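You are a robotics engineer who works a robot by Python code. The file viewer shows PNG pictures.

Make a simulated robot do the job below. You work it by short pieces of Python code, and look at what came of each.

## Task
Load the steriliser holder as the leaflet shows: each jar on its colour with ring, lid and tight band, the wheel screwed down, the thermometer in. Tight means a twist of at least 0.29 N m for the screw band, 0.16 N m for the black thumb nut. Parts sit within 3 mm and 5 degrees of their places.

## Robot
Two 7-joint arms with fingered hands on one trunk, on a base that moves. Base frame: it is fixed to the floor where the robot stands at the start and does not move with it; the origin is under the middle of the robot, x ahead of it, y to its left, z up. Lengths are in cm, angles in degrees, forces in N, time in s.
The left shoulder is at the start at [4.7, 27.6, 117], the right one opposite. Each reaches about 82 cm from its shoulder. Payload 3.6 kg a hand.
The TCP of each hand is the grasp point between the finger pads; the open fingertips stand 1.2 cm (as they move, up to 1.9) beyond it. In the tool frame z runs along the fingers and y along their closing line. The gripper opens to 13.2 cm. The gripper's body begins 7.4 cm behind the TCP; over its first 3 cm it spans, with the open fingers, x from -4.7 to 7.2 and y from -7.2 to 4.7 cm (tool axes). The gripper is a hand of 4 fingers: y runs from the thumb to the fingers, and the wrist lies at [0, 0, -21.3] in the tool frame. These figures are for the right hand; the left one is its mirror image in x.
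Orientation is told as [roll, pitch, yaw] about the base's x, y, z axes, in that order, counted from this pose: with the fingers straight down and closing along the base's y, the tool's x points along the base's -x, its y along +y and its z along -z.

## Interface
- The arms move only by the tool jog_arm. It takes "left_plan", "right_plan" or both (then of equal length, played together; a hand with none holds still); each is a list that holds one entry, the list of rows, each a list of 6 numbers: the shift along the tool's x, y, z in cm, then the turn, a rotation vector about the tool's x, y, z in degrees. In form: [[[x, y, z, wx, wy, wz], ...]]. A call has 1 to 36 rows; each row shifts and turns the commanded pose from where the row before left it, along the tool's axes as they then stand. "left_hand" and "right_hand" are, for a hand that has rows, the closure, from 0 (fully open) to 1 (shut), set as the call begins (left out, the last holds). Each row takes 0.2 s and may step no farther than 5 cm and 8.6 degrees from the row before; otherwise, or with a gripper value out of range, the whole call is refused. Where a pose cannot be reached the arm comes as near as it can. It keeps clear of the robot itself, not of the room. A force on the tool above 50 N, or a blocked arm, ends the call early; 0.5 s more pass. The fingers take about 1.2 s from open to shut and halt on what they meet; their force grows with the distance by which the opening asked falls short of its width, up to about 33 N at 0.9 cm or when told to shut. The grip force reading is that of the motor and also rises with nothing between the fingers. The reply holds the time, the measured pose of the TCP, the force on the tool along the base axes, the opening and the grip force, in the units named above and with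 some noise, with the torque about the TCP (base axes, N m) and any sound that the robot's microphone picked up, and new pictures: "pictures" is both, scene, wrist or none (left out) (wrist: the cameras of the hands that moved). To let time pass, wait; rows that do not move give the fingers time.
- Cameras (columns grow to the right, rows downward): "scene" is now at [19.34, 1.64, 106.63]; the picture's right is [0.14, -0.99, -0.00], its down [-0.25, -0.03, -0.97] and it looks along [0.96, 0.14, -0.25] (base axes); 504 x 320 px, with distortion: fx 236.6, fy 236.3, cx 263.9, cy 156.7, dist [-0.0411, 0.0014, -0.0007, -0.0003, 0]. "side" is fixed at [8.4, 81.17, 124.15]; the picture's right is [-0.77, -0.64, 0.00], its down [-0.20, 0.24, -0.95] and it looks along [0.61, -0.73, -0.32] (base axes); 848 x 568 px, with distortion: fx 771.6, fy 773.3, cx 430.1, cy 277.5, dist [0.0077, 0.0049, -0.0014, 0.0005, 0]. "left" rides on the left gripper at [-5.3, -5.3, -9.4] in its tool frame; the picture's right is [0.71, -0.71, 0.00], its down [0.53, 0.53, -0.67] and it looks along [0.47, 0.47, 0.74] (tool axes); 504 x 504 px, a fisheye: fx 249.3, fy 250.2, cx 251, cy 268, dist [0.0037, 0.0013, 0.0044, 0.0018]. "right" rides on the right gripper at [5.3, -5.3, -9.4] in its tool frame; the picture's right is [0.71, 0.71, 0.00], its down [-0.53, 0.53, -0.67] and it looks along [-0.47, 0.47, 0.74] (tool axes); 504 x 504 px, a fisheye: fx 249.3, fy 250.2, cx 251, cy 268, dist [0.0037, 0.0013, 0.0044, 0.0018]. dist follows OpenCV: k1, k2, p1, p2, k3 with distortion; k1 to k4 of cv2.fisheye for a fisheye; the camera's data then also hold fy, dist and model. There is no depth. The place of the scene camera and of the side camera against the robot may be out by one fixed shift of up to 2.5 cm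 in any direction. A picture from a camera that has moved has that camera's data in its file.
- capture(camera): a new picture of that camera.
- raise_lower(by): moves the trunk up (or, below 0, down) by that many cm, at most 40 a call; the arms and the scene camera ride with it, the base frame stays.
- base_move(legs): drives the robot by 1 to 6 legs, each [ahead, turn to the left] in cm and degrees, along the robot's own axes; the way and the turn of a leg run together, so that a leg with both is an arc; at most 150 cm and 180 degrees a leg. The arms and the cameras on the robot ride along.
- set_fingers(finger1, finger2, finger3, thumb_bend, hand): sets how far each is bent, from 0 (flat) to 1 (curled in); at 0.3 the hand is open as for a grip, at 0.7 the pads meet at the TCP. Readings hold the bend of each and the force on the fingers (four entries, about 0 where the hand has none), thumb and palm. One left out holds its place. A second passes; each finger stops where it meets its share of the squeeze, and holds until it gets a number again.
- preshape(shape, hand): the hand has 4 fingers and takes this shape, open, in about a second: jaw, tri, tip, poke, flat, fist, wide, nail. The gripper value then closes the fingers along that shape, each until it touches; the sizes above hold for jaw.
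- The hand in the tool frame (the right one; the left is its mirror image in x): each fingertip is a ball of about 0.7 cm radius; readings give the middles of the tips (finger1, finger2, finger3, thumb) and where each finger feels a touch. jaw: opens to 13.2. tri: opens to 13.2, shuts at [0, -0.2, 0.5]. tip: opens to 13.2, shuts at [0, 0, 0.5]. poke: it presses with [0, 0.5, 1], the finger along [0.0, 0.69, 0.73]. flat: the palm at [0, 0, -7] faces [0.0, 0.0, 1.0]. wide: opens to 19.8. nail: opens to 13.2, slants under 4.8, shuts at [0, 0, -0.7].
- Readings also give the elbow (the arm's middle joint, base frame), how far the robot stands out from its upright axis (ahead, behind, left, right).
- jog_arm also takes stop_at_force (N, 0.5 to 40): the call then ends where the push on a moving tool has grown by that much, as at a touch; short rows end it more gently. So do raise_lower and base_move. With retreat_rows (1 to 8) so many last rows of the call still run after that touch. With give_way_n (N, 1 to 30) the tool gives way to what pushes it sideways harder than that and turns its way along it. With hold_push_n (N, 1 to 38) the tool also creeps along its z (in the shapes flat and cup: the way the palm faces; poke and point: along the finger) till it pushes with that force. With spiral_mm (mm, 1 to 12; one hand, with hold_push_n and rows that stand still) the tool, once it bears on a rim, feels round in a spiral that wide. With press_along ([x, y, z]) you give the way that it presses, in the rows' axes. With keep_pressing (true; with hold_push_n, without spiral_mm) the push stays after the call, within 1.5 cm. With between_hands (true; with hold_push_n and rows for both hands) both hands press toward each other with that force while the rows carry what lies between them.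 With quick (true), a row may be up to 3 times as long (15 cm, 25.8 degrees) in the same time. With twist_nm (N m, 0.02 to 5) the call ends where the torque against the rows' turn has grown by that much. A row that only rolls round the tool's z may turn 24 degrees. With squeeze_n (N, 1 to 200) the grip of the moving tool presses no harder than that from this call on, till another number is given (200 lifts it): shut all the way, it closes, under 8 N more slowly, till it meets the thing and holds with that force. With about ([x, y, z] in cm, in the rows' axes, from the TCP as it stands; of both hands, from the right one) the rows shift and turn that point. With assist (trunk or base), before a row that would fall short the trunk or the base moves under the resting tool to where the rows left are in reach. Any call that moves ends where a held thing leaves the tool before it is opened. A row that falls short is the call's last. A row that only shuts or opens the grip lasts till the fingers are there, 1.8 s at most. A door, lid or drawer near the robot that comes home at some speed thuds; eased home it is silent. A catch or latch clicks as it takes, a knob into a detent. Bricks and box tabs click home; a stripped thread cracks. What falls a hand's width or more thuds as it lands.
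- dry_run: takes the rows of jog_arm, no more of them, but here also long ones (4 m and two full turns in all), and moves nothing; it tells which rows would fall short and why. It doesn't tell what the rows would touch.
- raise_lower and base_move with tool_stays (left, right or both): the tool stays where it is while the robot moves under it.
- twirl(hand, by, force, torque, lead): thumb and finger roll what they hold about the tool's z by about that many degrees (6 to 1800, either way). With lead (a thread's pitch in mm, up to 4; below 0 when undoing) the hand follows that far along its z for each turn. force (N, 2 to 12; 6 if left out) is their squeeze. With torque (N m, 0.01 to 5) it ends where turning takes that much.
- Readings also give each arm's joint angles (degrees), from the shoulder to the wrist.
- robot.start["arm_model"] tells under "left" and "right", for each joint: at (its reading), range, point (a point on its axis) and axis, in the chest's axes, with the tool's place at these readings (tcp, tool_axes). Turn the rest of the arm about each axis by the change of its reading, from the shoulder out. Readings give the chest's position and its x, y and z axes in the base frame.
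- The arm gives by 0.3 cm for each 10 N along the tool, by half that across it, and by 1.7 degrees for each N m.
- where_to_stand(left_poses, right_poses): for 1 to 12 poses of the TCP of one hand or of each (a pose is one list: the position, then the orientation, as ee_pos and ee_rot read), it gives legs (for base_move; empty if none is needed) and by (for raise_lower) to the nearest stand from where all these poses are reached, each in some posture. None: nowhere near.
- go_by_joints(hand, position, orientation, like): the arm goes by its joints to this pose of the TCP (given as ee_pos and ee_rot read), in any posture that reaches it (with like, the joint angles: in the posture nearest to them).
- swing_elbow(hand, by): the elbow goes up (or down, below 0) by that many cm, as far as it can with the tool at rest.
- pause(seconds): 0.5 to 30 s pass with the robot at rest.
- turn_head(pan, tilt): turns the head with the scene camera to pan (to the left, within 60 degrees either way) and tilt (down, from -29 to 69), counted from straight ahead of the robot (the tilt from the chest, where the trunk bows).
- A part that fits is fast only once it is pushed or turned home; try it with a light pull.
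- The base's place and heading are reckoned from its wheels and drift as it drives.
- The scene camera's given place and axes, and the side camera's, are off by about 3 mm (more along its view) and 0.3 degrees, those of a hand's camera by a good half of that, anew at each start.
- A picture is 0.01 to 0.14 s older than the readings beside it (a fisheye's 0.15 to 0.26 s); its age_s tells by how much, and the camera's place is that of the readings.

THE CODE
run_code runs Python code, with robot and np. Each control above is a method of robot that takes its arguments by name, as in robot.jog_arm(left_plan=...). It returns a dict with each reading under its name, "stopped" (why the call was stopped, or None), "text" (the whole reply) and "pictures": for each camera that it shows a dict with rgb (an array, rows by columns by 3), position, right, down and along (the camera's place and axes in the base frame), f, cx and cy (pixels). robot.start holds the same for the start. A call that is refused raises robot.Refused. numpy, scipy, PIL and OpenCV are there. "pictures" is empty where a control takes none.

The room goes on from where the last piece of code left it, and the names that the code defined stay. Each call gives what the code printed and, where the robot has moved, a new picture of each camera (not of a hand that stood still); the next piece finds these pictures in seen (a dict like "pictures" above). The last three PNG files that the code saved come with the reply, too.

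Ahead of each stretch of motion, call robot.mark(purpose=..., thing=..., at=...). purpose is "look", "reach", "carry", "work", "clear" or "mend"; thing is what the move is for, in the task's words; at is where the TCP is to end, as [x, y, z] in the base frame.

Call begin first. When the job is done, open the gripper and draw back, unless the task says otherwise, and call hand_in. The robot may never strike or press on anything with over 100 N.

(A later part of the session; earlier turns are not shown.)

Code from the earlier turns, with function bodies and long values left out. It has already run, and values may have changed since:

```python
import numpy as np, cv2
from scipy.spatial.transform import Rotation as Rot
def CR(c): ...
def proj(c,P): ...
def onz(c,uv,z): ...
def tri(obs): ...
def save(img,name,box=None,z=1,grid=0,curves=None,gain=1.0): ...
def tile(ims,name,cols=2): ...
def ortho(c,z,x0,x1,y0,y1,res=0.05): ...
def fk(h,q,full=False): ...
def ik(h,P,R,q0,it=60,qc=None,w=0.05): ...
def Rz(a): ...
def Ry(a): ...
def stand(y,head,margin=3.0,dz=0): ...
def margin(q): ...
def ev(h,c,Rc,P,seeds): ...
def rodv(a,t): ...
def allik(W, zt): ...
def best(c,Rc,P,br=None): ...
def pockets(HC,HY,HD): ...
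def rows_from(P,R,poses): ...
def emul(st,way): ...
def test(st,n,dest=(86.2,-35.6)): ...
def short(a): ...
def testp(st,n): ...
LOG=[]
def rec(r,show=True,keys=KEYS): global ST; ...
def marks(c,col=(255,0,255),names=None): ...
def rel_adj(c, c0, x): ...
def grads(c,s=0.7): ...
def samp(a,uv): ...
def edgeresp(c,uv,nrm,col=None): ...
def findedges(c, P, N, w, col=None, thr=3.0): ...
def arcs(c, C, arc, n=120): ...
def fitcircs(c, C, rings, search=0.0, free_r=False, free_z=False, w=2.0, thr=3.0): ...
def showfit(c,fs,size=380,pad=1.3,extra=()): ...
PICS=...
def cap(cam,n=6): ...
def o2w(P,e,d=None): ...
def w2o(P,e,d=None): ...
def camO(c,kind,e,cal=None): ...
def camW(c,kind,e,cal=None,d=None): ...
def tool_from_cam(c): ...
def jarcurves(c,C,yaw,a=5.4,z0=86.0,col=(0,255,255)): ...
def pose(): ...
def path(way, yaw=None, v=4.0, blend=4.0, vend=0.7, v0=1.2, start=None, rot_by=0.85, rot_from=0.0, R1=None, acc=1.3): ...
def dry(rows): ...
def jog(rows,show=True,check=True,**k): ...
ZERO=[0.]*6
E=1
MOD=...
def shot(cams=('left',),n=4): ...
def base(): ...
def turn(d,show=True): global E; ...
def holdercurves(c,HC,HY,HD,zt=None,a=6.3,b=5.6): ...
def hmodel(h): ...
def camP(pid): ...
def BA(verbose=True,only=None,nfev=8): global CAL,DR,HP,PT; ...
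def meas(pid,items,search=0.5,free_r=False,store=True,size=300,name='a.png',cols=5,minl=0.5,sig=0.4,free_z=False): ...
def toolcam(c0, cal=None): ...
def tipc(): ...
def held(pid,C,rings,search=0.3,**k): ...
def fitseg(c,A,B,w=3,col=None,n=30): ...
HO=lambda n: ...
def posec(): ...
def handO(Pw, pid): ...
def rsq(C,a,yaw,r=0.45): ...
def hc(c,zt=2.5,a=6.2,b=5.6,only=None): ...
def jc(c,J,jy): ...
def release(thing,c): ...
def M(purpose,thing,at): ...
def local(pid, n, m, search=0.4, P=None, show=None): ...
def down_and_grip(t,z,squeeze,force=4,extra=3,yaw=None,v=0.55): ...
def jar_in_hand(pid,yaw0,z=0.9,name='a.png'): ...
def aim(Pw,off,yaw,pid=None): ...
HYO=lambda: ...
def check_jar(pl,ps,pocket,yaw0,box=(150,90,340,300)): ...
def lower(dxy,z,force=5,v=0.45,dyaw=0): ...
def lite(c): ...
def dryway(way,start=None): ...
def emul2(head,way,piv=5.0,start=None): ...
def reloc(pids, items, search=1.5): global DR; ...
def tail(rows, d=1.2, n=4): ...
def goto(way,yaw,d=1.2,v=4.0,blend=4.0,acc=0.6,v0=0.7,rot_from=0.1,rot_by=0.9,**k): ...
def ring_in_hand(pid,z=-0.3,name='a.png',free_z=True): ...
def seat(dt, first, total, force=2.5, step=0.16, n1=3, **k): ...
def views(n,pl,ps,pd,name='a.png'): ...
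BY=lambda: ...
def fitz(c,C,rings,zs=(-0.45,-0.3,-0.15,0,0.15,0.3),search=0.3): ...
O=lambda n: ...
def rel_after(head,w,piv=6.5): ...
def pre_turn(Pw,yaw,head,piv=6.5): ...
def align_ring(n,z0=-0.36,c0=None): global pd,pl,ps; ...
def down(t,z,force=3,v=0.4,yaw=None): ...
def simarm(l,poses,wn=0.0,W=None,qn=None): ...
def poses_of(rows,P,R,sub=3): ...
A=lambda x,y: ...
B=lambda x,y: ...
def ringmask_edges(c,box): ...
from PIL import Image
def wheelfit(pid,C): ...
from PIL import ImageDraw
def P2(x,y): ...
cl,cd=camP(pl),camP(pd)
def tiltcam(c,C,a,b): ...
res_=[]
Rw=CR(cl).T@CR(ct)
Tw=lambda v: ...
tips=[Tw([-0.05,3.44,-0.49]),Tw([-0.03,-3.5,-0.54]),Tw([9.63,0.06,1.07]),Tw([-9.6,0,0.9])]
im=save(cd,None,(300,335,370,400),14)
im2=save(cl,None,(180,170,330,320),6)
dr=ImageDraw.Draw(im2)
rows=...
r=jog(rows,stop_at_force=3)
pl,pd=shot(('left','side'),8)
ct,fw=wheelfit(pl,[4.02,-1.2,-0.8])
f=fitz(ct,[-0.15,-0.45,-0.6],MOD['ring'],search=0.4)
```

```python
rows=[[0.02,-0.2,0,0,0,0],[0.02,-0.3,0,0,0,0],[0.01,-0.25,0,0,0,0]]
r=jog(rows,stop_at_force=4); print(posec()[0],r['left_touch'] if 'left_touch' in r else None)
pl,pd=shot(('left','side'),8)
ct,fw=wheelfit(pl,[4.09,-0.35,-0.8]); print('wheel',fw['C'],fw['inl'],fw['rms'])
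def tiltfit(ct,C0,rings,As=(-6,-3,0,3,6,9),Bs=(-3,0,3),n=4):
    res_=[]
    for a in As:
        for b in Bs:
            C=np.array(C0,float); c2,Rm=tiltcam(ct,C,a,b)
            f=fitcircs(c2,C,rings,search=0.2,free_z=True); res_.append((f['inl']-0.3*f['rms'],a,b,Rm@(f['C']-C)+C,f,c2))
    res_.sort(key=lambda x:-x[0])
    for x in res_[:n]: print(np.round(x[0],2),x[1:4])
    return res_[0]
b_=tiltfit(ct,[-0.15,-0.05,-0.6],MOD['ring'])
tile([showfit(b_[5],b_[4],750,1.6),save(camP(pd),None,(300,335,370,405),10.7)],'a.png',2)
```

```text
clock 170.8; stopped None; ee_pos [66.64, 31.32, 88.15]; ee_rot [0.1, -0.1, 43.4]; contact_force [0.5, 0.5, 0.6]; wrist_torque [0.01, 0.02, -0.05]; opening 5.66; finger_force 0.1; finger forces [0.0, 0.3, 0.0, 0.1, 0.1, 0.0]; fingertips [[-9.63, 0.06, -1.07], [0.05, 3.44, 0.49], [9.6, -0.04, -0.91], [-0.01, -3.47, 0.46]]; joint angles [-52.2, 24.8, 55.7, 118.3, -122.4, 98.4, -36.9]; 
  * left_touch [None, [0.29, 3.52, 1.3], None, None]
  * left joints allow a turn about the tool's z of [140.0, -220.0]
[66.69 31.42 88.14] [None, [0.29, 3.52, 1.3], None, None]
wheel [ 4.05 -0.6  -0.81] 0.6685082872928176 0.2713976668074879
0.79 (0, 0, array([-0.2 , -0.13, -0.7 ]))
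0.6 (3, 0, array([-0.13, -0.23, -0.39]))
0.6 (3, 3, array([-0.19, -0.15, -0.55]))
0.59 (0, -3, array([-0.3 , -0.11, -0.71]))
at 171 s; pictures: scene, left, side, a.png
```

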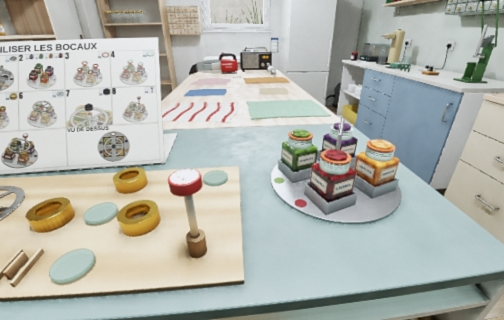

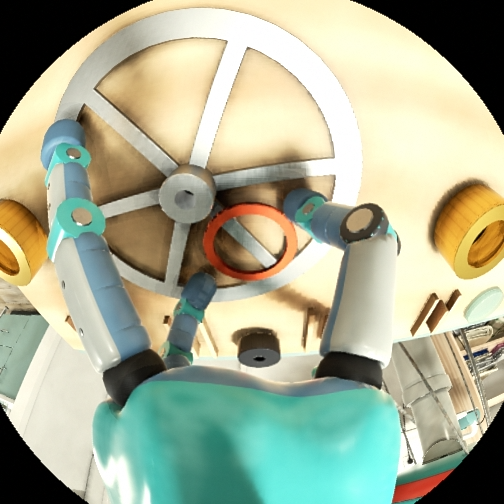

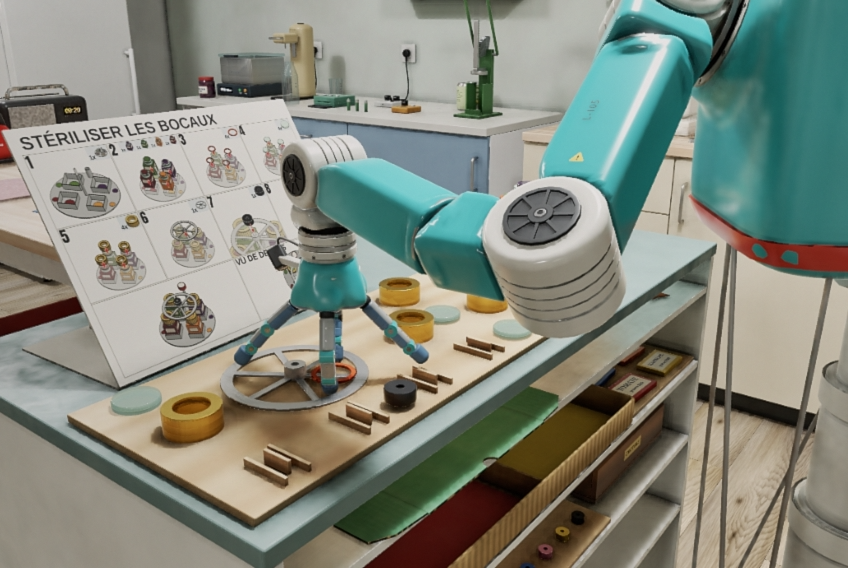

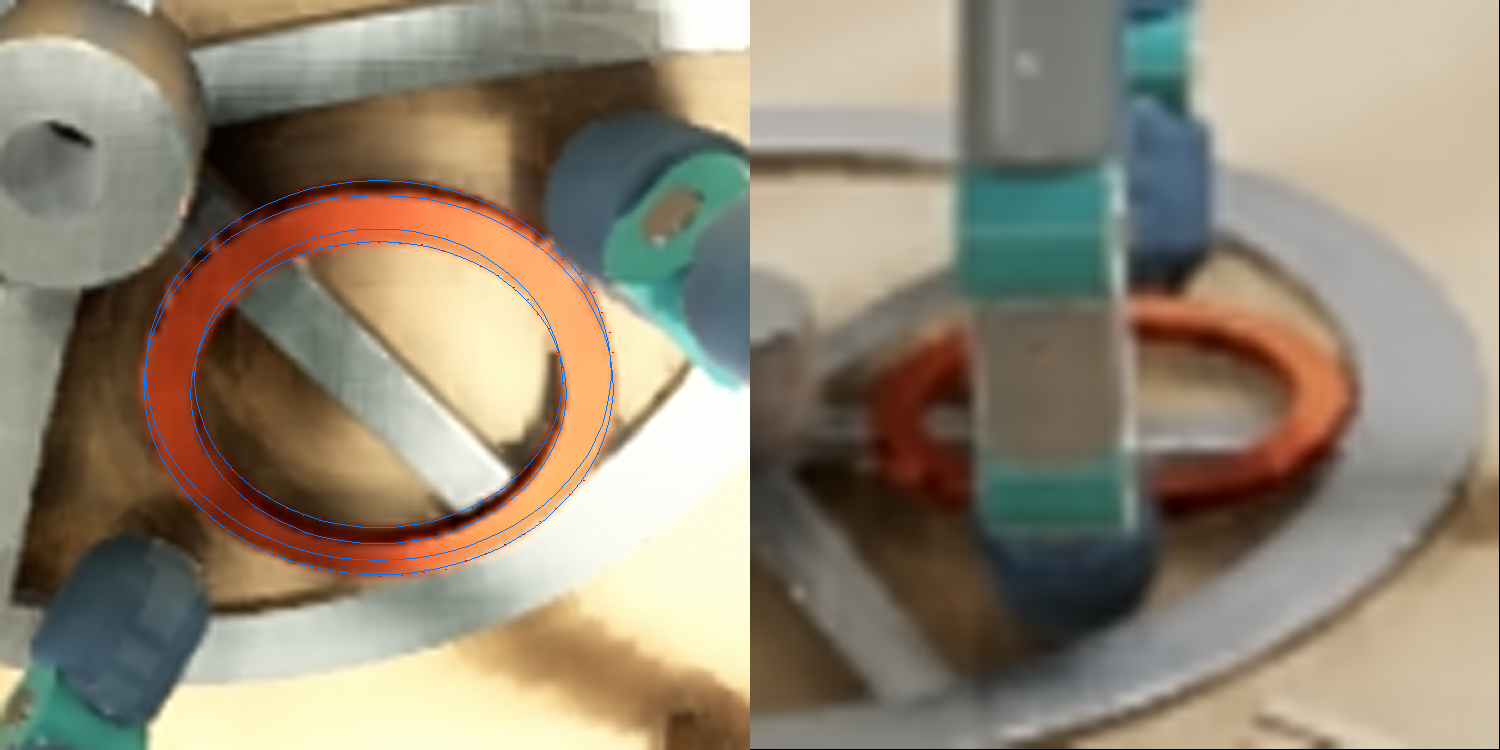

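```python
r=jog([[0.04,-0.18,0.02,0,0,0]],show=False)
r=jog([ZERO]*4,left_hand=1.0,squeeze_n=3); print(r.get('left_touch'))
pl,pd=shot(('left','side'),8); ct=toolcam(PICS[pl][0])
b_=tiltfit(ct,[-0.15,0.05,-0.6],MOD['ring'])
tile([showfit(b_[5],b_[4],750,1.6),save(camP(pd),None,(300,335,370,405),10.7)],'a.png',2)
```

```text
clock 173.3; stopped None; ee_pos [66.74, 31.25, 88.15]; ee_rot [0.0, 0.0, 43.4]; contact_force [-0.7, -0.3, 1.4]; wrist_torque [-0.01, 0.02, -0.01]; opening 4.28; finger_force 2.9; finger forces [0.0, 3.3, 0.1, 0.1, 3.5, 0.1]; fingertips [[-8.74, 0.04, -0.3], [0.0, 2.95, 0.5], [9.11, -0.02, -0.5], [-0.01, -2.8, 0.59]]; joint angles [-52.1, 24.9, 55.6, 118.3, -122.4, 98.5, -36.7]; 
  * left_mean force [-0.18, 0.33, 1.68]
  * left_touch [None, [0.01, 2.39, 0.7], None, [0.01, -2.34, 0.84]]
  * right_mean force [0.09, -0.33, 0.08]
  * left joints allow a turn about the tool's z of [140.0, -220.0]
[None, [0.01, 2.39, 0.7], None, [0.01, -2.34, 0.84]]
0.67 (0, 0, array([-0.2 ,  0.21, -0.76]))
0.54 (3, 3, array([-0.19,  0.2 , -0.62]))
0.53 (0, -3, array([-0.22,  0.18, -0.68]))
0.53 (-3, -3, array([-0.13,  0.15, -0.52]))
at 173 s; pictures: scene, left, side, a.png
```

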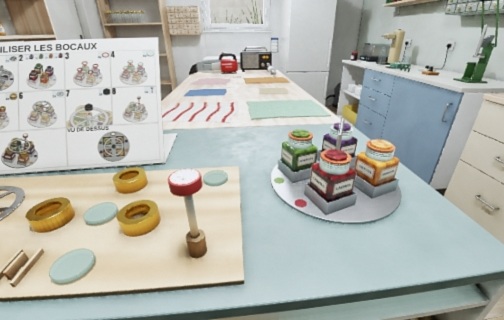

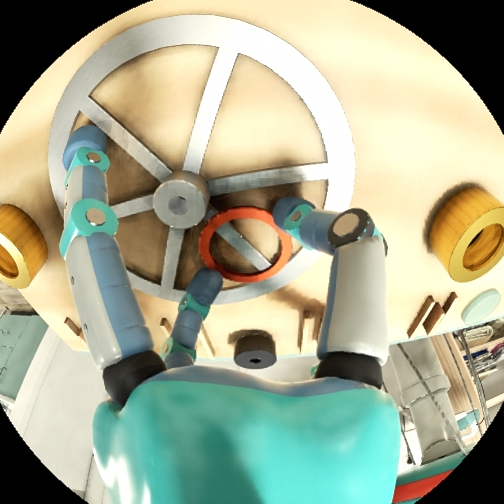

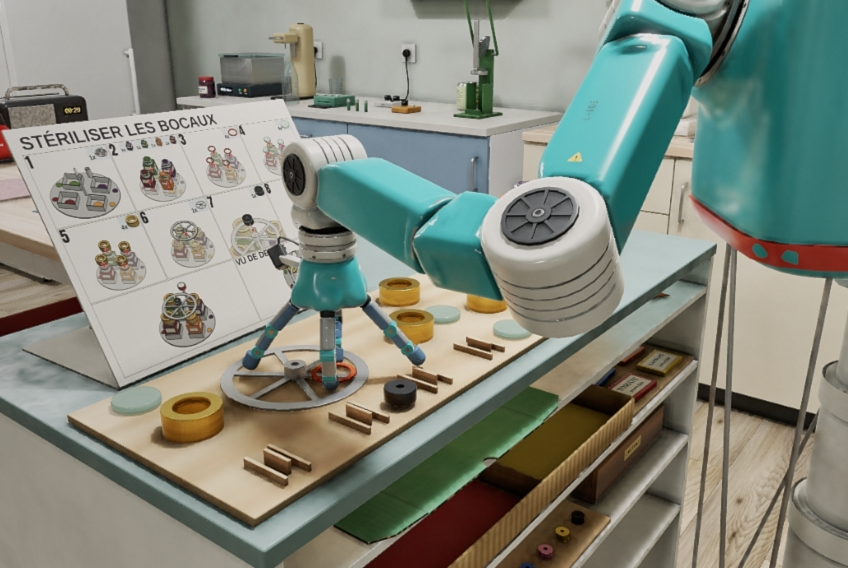

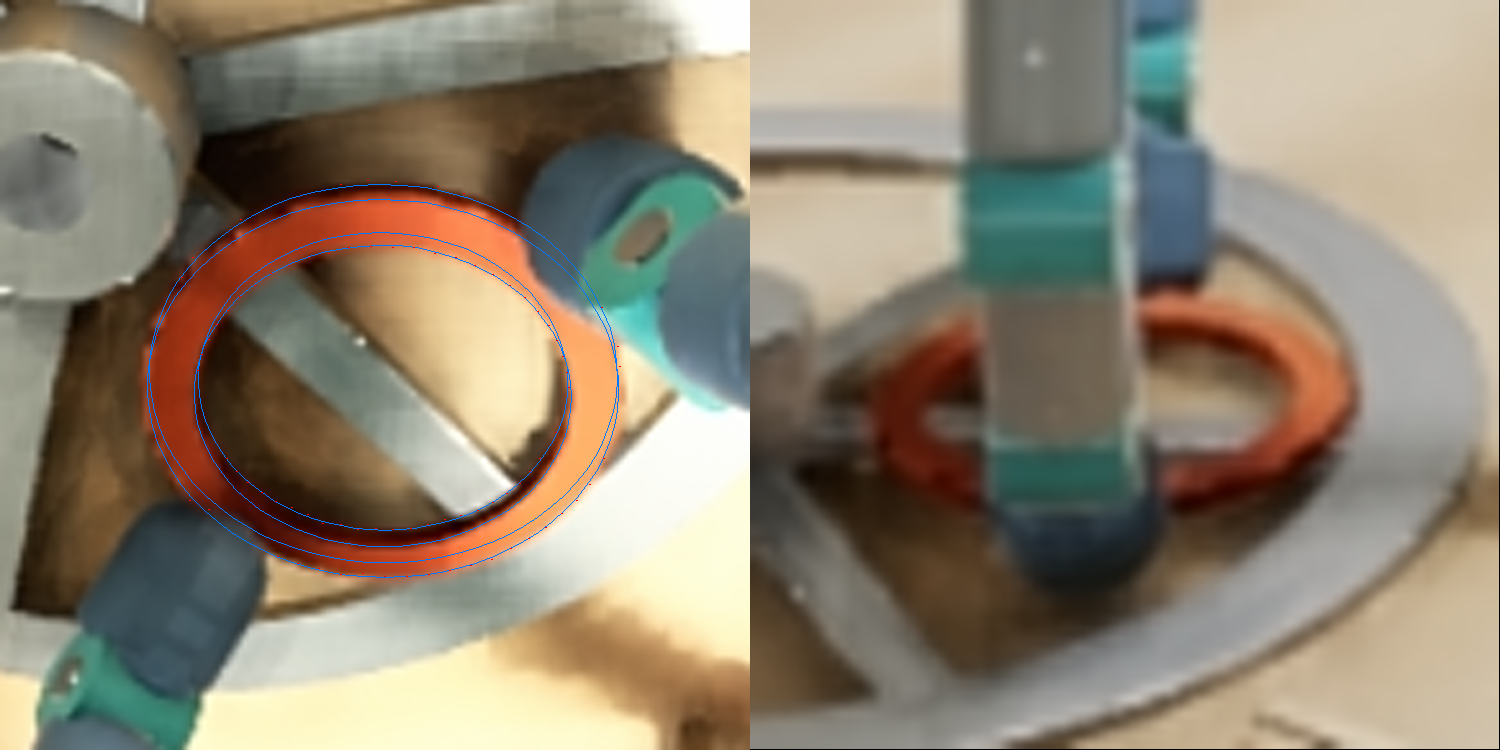

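```python
r=jog([[0,0,-0.15,0,0,0],[0,0,-0.2,0,0,0],[0,0,-0.2,0,0,0]]); print(r.get('left_touch'))
pa=shot(('left',),8); ct=toolcam(PICS[pa][0]); b_=tiltfit(ct,[-0.2,0.2,-0.7],MOD['ring'],As=(-3,0,3),n=2)
r=rec(robot.pause(seconds=1.5)); print(r.get('left_touch'))
pl,pd=shot(('left','side'),8); ct2=toolcam(PICS[pl][0]); b2=tiltfit(ct2,[-0.2,0.2,-0.7],MOD['ring'],As=(-3,0,3),n=2)
tile([save(camP(pa),None,(185,185,315,305),5.5),save(camP(pl),None,(185,185,315,305),5.5)],'a.png',2)
```

```text
clock 174.3; stopped None; ee_pos [66.64, 31.12, 88.8]; ee_rot [0.1, 0.0, 43.4]; contact_force [0.5, 0.3, -0.2]; wrist_torque [0.02, 0.01, -0.01]; opening 4.15; finger_force 3.3; finger forces [0.0, 1.9, 0.0, 0.0, 1.5, 0.1]; fingertips [[-8.64, 0.02, -0.27], [0.0, 2.72, 0.46], [9.02, 0.04, -0.38], [0.03, -2.59, 0.55]]; joint angles [-52.5, 25.2, 56.2, 118.9, -121.7, 99.1, -36.2]; 
  * left_touch [None, [0.46, 2.64, 1.09], None, [-0.02, -2.21, 0.75]]
  * left joints allow a turn about the tool's z of [140.0, -220.0]
[None, [0.46, 2.64, 1.09], None, [-0.02, -2.21, 0.75]]
0.48 (-3, 0, array([-0.16,  0.24, -0.87]))
0.47 (0, 3, array([-0.08,  0.19, -0.65]))
clock 175.8; stopped None; ee_pos [66.65, 31.13, 88.79]; ee_rot [0.0, 0.0, 43.4]; contact_force [0.9, -0.2, 0.2]; wrist_torque [0.01, 0.03, 0.0]; opening 1.29; finger_force 0.2; finger forces [0.0, 0.0, 0.1, 0.1, 0.1, 0.0]; fingertips [[-9.3, 0.01, -0.49], [-0.04, 1.31, 0.49], [9.65, -0.12, -0.84], [0.05, -1.24, 0.51]]; joint angles [-52.5, 25.2, 56.3, 118.9, -121.7, 99.1, -36.2]; 
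  * left_mean force [0.09, 0.1, -0.04]
  * right_mean force [0.03, 0.02, -0.05]
None
0.43 (3, 0, array([-0.16,  0.11, -0.92]))
0.43 (0, 3, array([-0.21,  0.15, -1.04]))
at 176 s; pictures: scene, left, side, a.png
```

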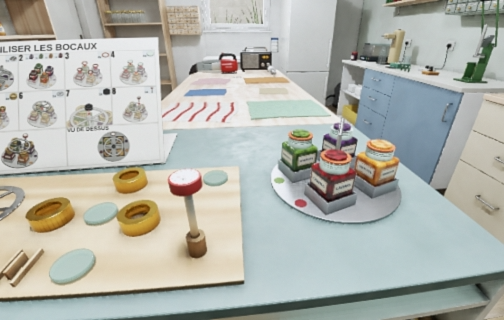

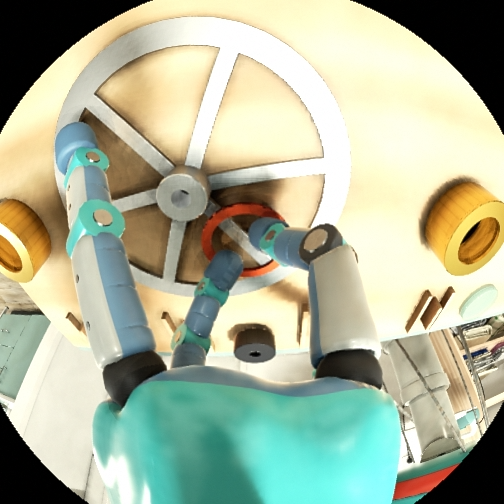

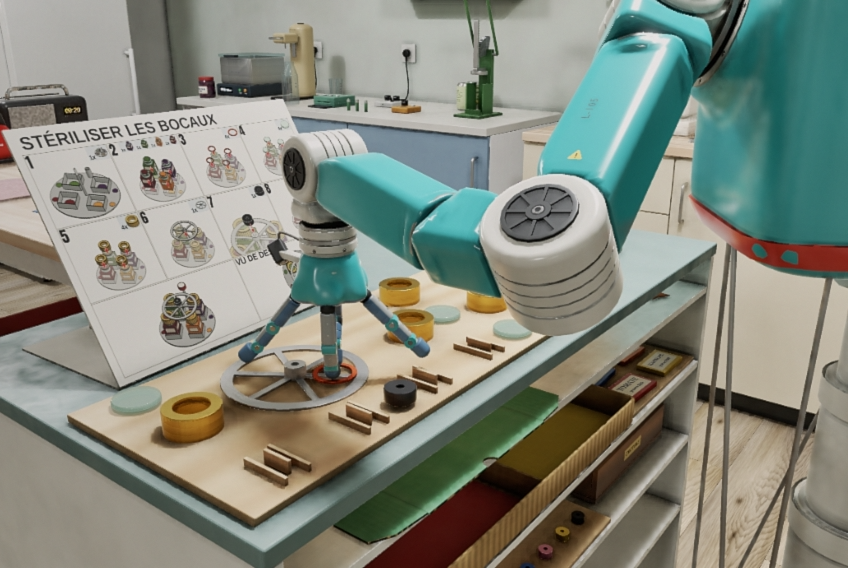

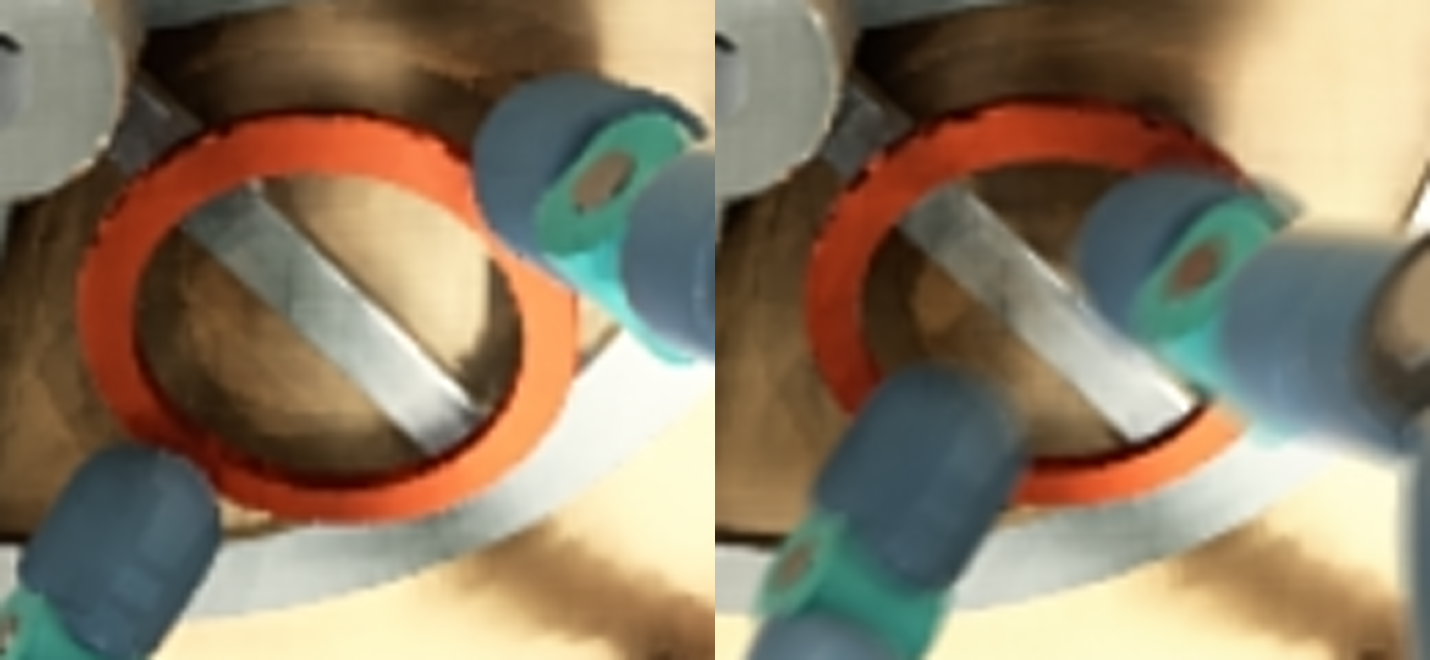

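```python
M('mend','ring',[66.7,31.2,87.5])
r=jog([[0,0,-0.6,0,0,0],[0,0,-0.9,0,0,0],[0,0,-0.5,0,0,0]],show=False)
r=rec(robot.preshape(shape='nail',hand='left')); print(r['left_bend'])
r=jog([[0,0,0.1,0,0,0],[0,0,0.1,0,0,0],[0,0,0.1,0,0,0],[0,0,0.1,0,0,0],[0,0,0.1,0,0,0]],left_hand=0.575); print(r['left_bend'])
pl,pd=shot(('left','side'),8); ct=toolcam(PICS[pl][0]); b_=tiltfit(ct,[-0.2,0.2,-2.8],MOD['ring'],As=(-6,-3,0,3,6),n=3)
tile([save(camP(pl),None,(170,160,340,330),4.4),save(camP(pd),None,(300,335,370,405),10.7)],'a.png',2)
print(r['text'][:200])
```

```text
clock 177.7; stopped None; ee_pos [66.73, 31.2, 88.69]; ee_rot [0.5, -0.1, 43.4]; contact_force [0.5, 0.9, 1.7]; wrist_torque [0.03, 0.08, -0.03]; opening 12.06; finger_force 0.1; finger forces [0.1, 22.5, 0.0, 0.0, 22.3, 0.0]; fingertips [[-9.2, 0.0, -0.57], [0.01, 4.2, 1.12], [9.61, 0.13, -0.88], [-0.05, -5.03, 1.18]]; joint angles [-52.5, 25.4, 56.1, 118.9, -121.8, 99.2, -36.0]; 
  * left_touch [None, [0.03, 4.71, 1.61], None, [0.08, -5.51, 1.38]]
[0.09, 0.47, 0.06, 0.35]
clock 179.2; stopped None; ee_pos [66.75, 31.16, 88.37]; ee_rot [0.0, 0.0, 43.4]; contact_force [-0.1, 0.4, -0.5]; wrist_torque [-0.01, -0.02, -0.01]; opening 5.89; finger_force 2.0; finger forces [0.0, 0.1, 0.1, 0.0, 0.0, 0.0]; fingertips [[-9.59, -0.03, -0.91], [-0.02, 3.5, -0.01], [9.61, 0.13, -0.88], [0.06, -3.51, -0.04]]; joint angles [-52.2, 25.0, 55.5, 118.5, -122.3, 98.4, -36.4]; 
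  * left joints allow a turn about the tool's z of [140.0, -220.0]
[0.06, 0.55, 0.05, 0.45]
0.22 (3, 3, array([-0.31,  0.19, -3.01]))
0.21 (-6, 0, array([-0.39,  0.24, -2.72]))
0.21 (6, -3, array([-0.32, -0.04, -2.72]))
clock: 179.2
left_ee_pos: [66.75, 31.16, 88.37]
left_ee_rot: [0.0, 0.0, 43.4]
left_contact_force: [-0.1, 0.4, -0.5]
left_wrist_torque: [-0.01, -0.02, -0.01]
left_opening: 5.89
left_finger_force: 2.0
l
at 179 s; pictures: scene, left, side, a.png
```

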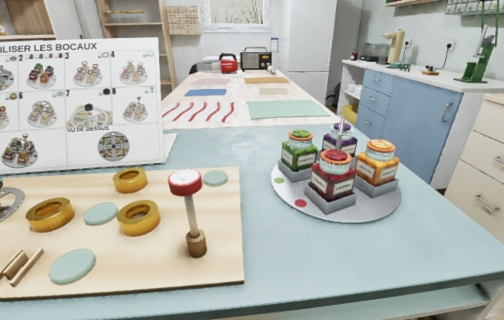

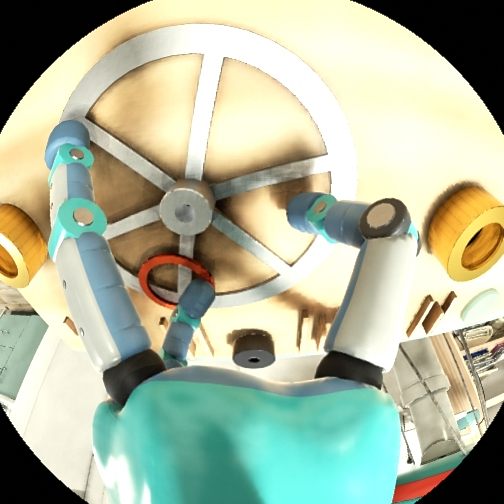

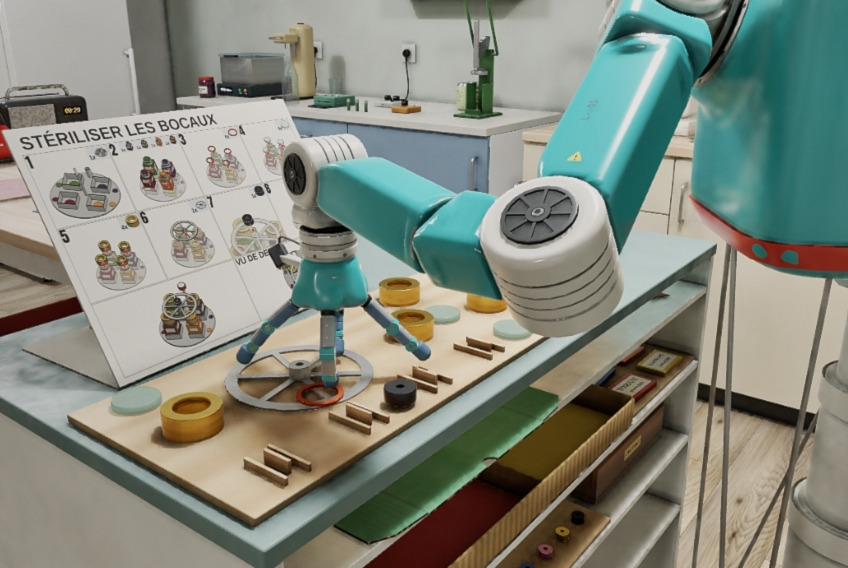

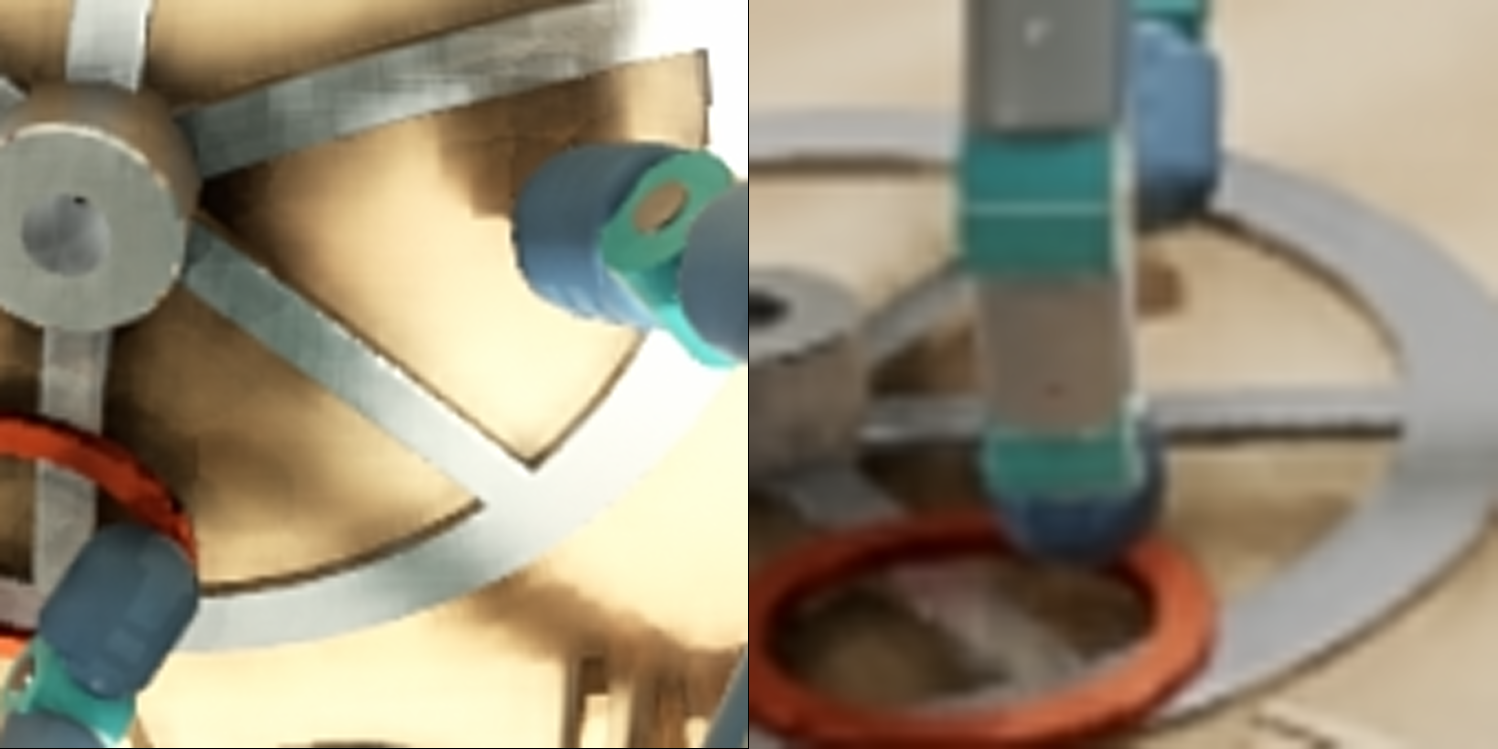

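```python
for l in LOG[-3:]: print(l['clock'],l['stopped'],l['left_ee_pos'],l['left_opening'],l['left_fingertips'])
cl,cd=camP(pl),camP(pd)
save(cd,'b.png',(215,335,395,425),8)
save(cl,'a.png',(110,170,290,330),6)
ct,fw=wheelfit(pl,[3.6,-0.5,-1.1]); print('wheel',fw['C'],fw['inl'],fw['rms'])
```

```text
176.8 stopped in row 1 (left hand): the held thing left the tool; the commanded pose is now the measured one [66.82, 31.18, 88.71] 0.0 [[-9.07, 0.0, -0.53], [-0.03, 0.46, 0.59], [9.41, 0.01, -0.68], [-0.01, -0.52, 0.56]]
177.7 None [66.73, 31.2, 88.69] 12.06 [[-9.2, 0.0, -0.57], [0.01, 4.2, 1.12], [9.61, 0.13, -0.88], [-0.05, -5.03, 1.18]]
179.2 None [66.75, 31.16, 88.37] 5.89 [[-9.59, -0.03, -0.91], [-0.02, 3.5, -0.01], [9.61, 0.13, -0.88], [0.06, -3.51, -0.04]]
wheel [ 3.65 -0.07 -0.86] 0.6187845303867403 0.3273934826317929
at 179 s; pictures: b.png, a.png
```

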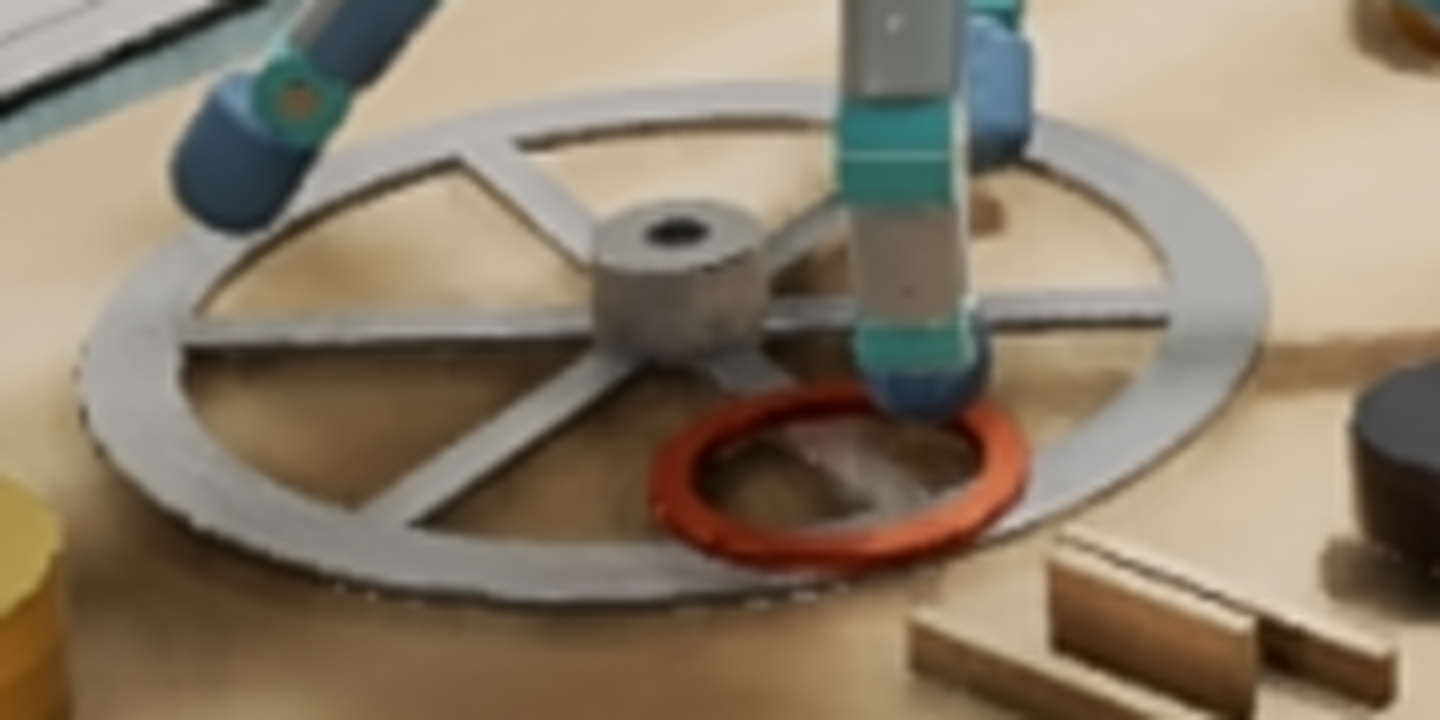

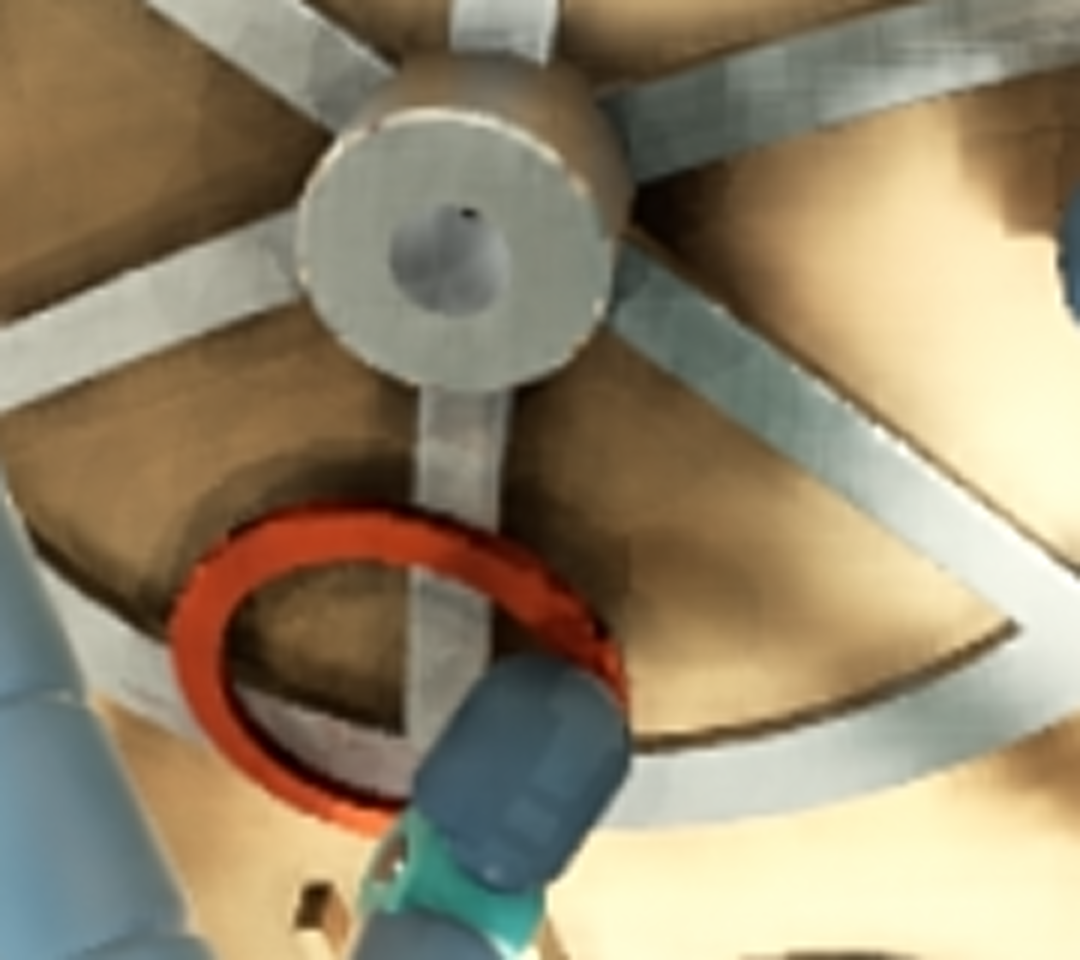

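```python
_jog=jog
def jog(rows,**k):
    r=_jog(rows,**k)
    if r['stopped'] and not (('force on the tool changed' in r['stopped'] and 'stop_at_force' in k) or ('twist_nm' in k) or ('hold_push_n' in k and 'left the tool' not in r['stopped'])):
        raise RuntimeError('STOPPED: '+r['stopped'])
    return r
B=lambda x,y:(215+x/8-0.5,335+y/8-0.5); A=lambda x,y:(110+x/6-0.5,170+y/6-0.5)
toO=lambda P: w2o(np.array(P,float),E)
hubW=tri([(cl,A(450,260)),(cd,B(680,232))]); print('hub',hubW,toO(hubW[0]))
C0=onz(cd,B(840,465),87.55); fd=fitcircs(cd,C0,MOD['ring'],search=0.2); fl=fitcircs(cl,C0,MOD['ring'],search=0.4); print(C0,fd['C'],fd['inl'],fl['C'],fl['inl'])
for nm,a,b in [('jn',A(1015,625),B(1168,318)),('j2',A(405,735),None)]:
    P=onz(cl,a,87.27); d=P-hubW[0]; print(nm,P,np.hypot(*d[:2]),np.degrees(np.arctan2(d[1],d[0])))
for b in [B(1065,540),B(915,612),B(1055,555),B(1250,625),B(1395,655)]: print('rail',onz(cd,b,87.7),onz(cd,b,88.2))
o=ortho(cd,87.27,54,80,22,44,0.025); im=Image.fromarray(np.clip(o,0,255).astype(np.uint8)); im.save('b.png')
tile([showfit(cl,fl,600,1.5),showfit(cd,fd,600,1.5)],'a.png',2)
```

```text
hub (array([70.03, 32.86, 88.5 ]), [0.03783591342866431, 0.03783591342867704]) [69.29 33.74 88.5 ]
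[64.61 34.87 87.55] [64.67 34.83 87.55] 0.7129629629629629 [64.51 34.94 87.55] 0.7129629629629629
jn [65.06 28.6  87.27] 6.548258856462113 -139.41073490882235
j2 [63.71 35.1  87.27] 6.701788213178798 160.46683267194084
rail [60.7  34.64 87.7 ] [60.   35.29 88.2 ]
rail [60.75 37.13 87.7 ] [60.05 37.75 88.2 ]
rail [60.51 34.99 87.7 ] [59.81 35.65 88.2 ]
rail [57.39 34.73 87.7 ] [56.73 35.38 88.2 ]
rail [55.52 34.14 87.7 ] [54.89 34.8  88.2 ]
at 179 s; pictures: b.png, a.png
```

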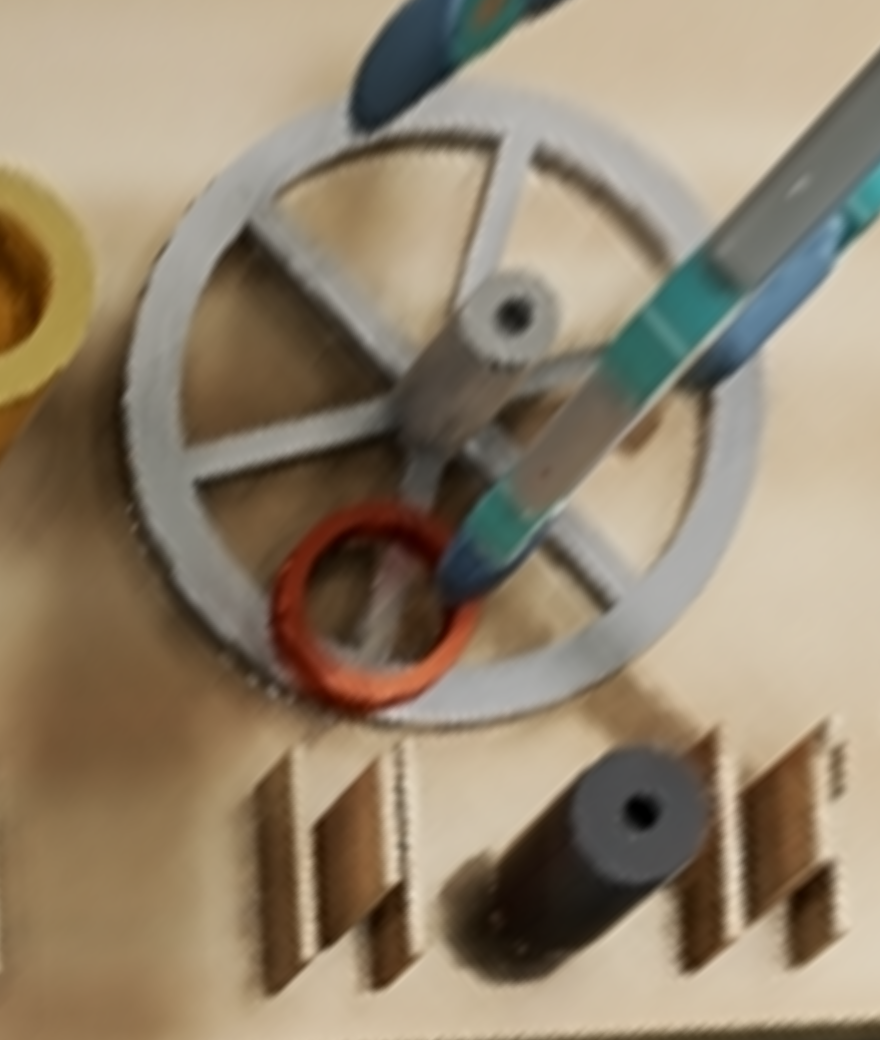

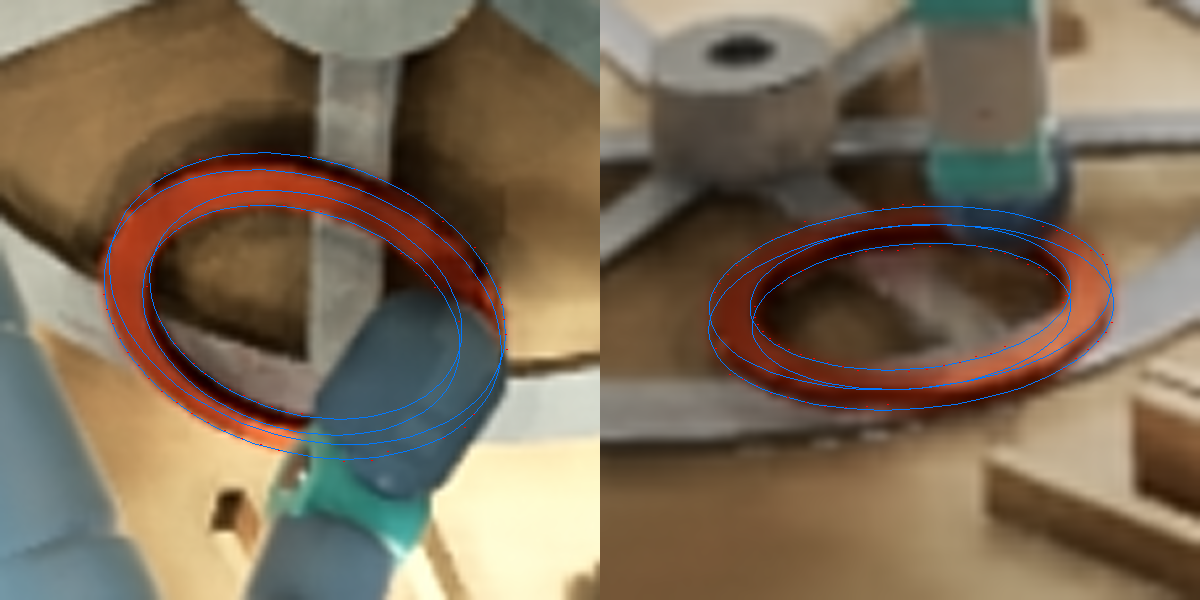

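```python
RW=np.array([64.58,34.9,87.55]); yw=19.3
RO=toO(RW); u=np.array([-np.sin(np.radians(yw)),np.cos(np.radians(yw)),0])
t2=RO+0.2*u-Rz(yw)@np.array([-0.12,0.11,0]); print(RO,t2)
p,R=posec()
M('mend','ring',[t2[0],t2[1],87.6])
rows=path([[p[0],p[1],90.4],[t2[0],t2[1],90.4],[t2[0],t2[1],89.3]],yaw=yw,v=1.2,v0=0.5,vend=0.3,start=(p,R),blend=0.8,acc=0.3,rot_from=0.2,rot_by=0.85)
r=jog(rows,left_hand=0.635); print(len(rows),r['left_bend'],posec()[0])
pl,pd=shot(('left','side'),8); ct=toolcam(PICS[pl][0]); b_=tiltfit(ct,[-0.12,-0.1,-1.8],MOD['ring'],As=(-3,0,3),n=3)
tile([save(camP(pl),None,(170,160,340,330),4.4),save(camP(pd),None,(280,340,360,420),9.3)],'a.png',2)
```

```text
[63.8  35.66 87.55] [63.89 35.79 87.55]
clock 181.3; stopped None; ee_pos [63.89, 35.78, 89.27]; ee_rot [0.2, -0.1, 19.4]; contact_force [-0.2, -0.2, 0.6]; wrist_torque [0.05, 0.03, -0.01]; opening 4.93; finger_force 0.1; finger forces [0.0, 0.1, 0.1, 0.0, 0.1, 0.0]; fingertips [[-9.54, -0.04, -0.78], [-0.06, 3.08, -0.6], [9.61, 0.13, -0.88], [-0.04, -3.12, -0.68]]; joint angles [-58.4, 22.4, 59.7, 115.6, -118.4, 95.3, -68.4]; 
  * left joints allow a turn about the tool's z of [100.0, -250.0]
9 [0.06, 0.59, 0.06, 0.47] [63.92 35.93 89.29]
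0.78 (0, 0, array([-0.1 , -0.13, -2.05]))
0.67 (0, -3, array([-0.03, -0.26, -1.82]))
0.65 (-3, 0, array([-0.04, -0.16, -1.91]))
at 181 s; pictures: scene, left, side, a.png
```

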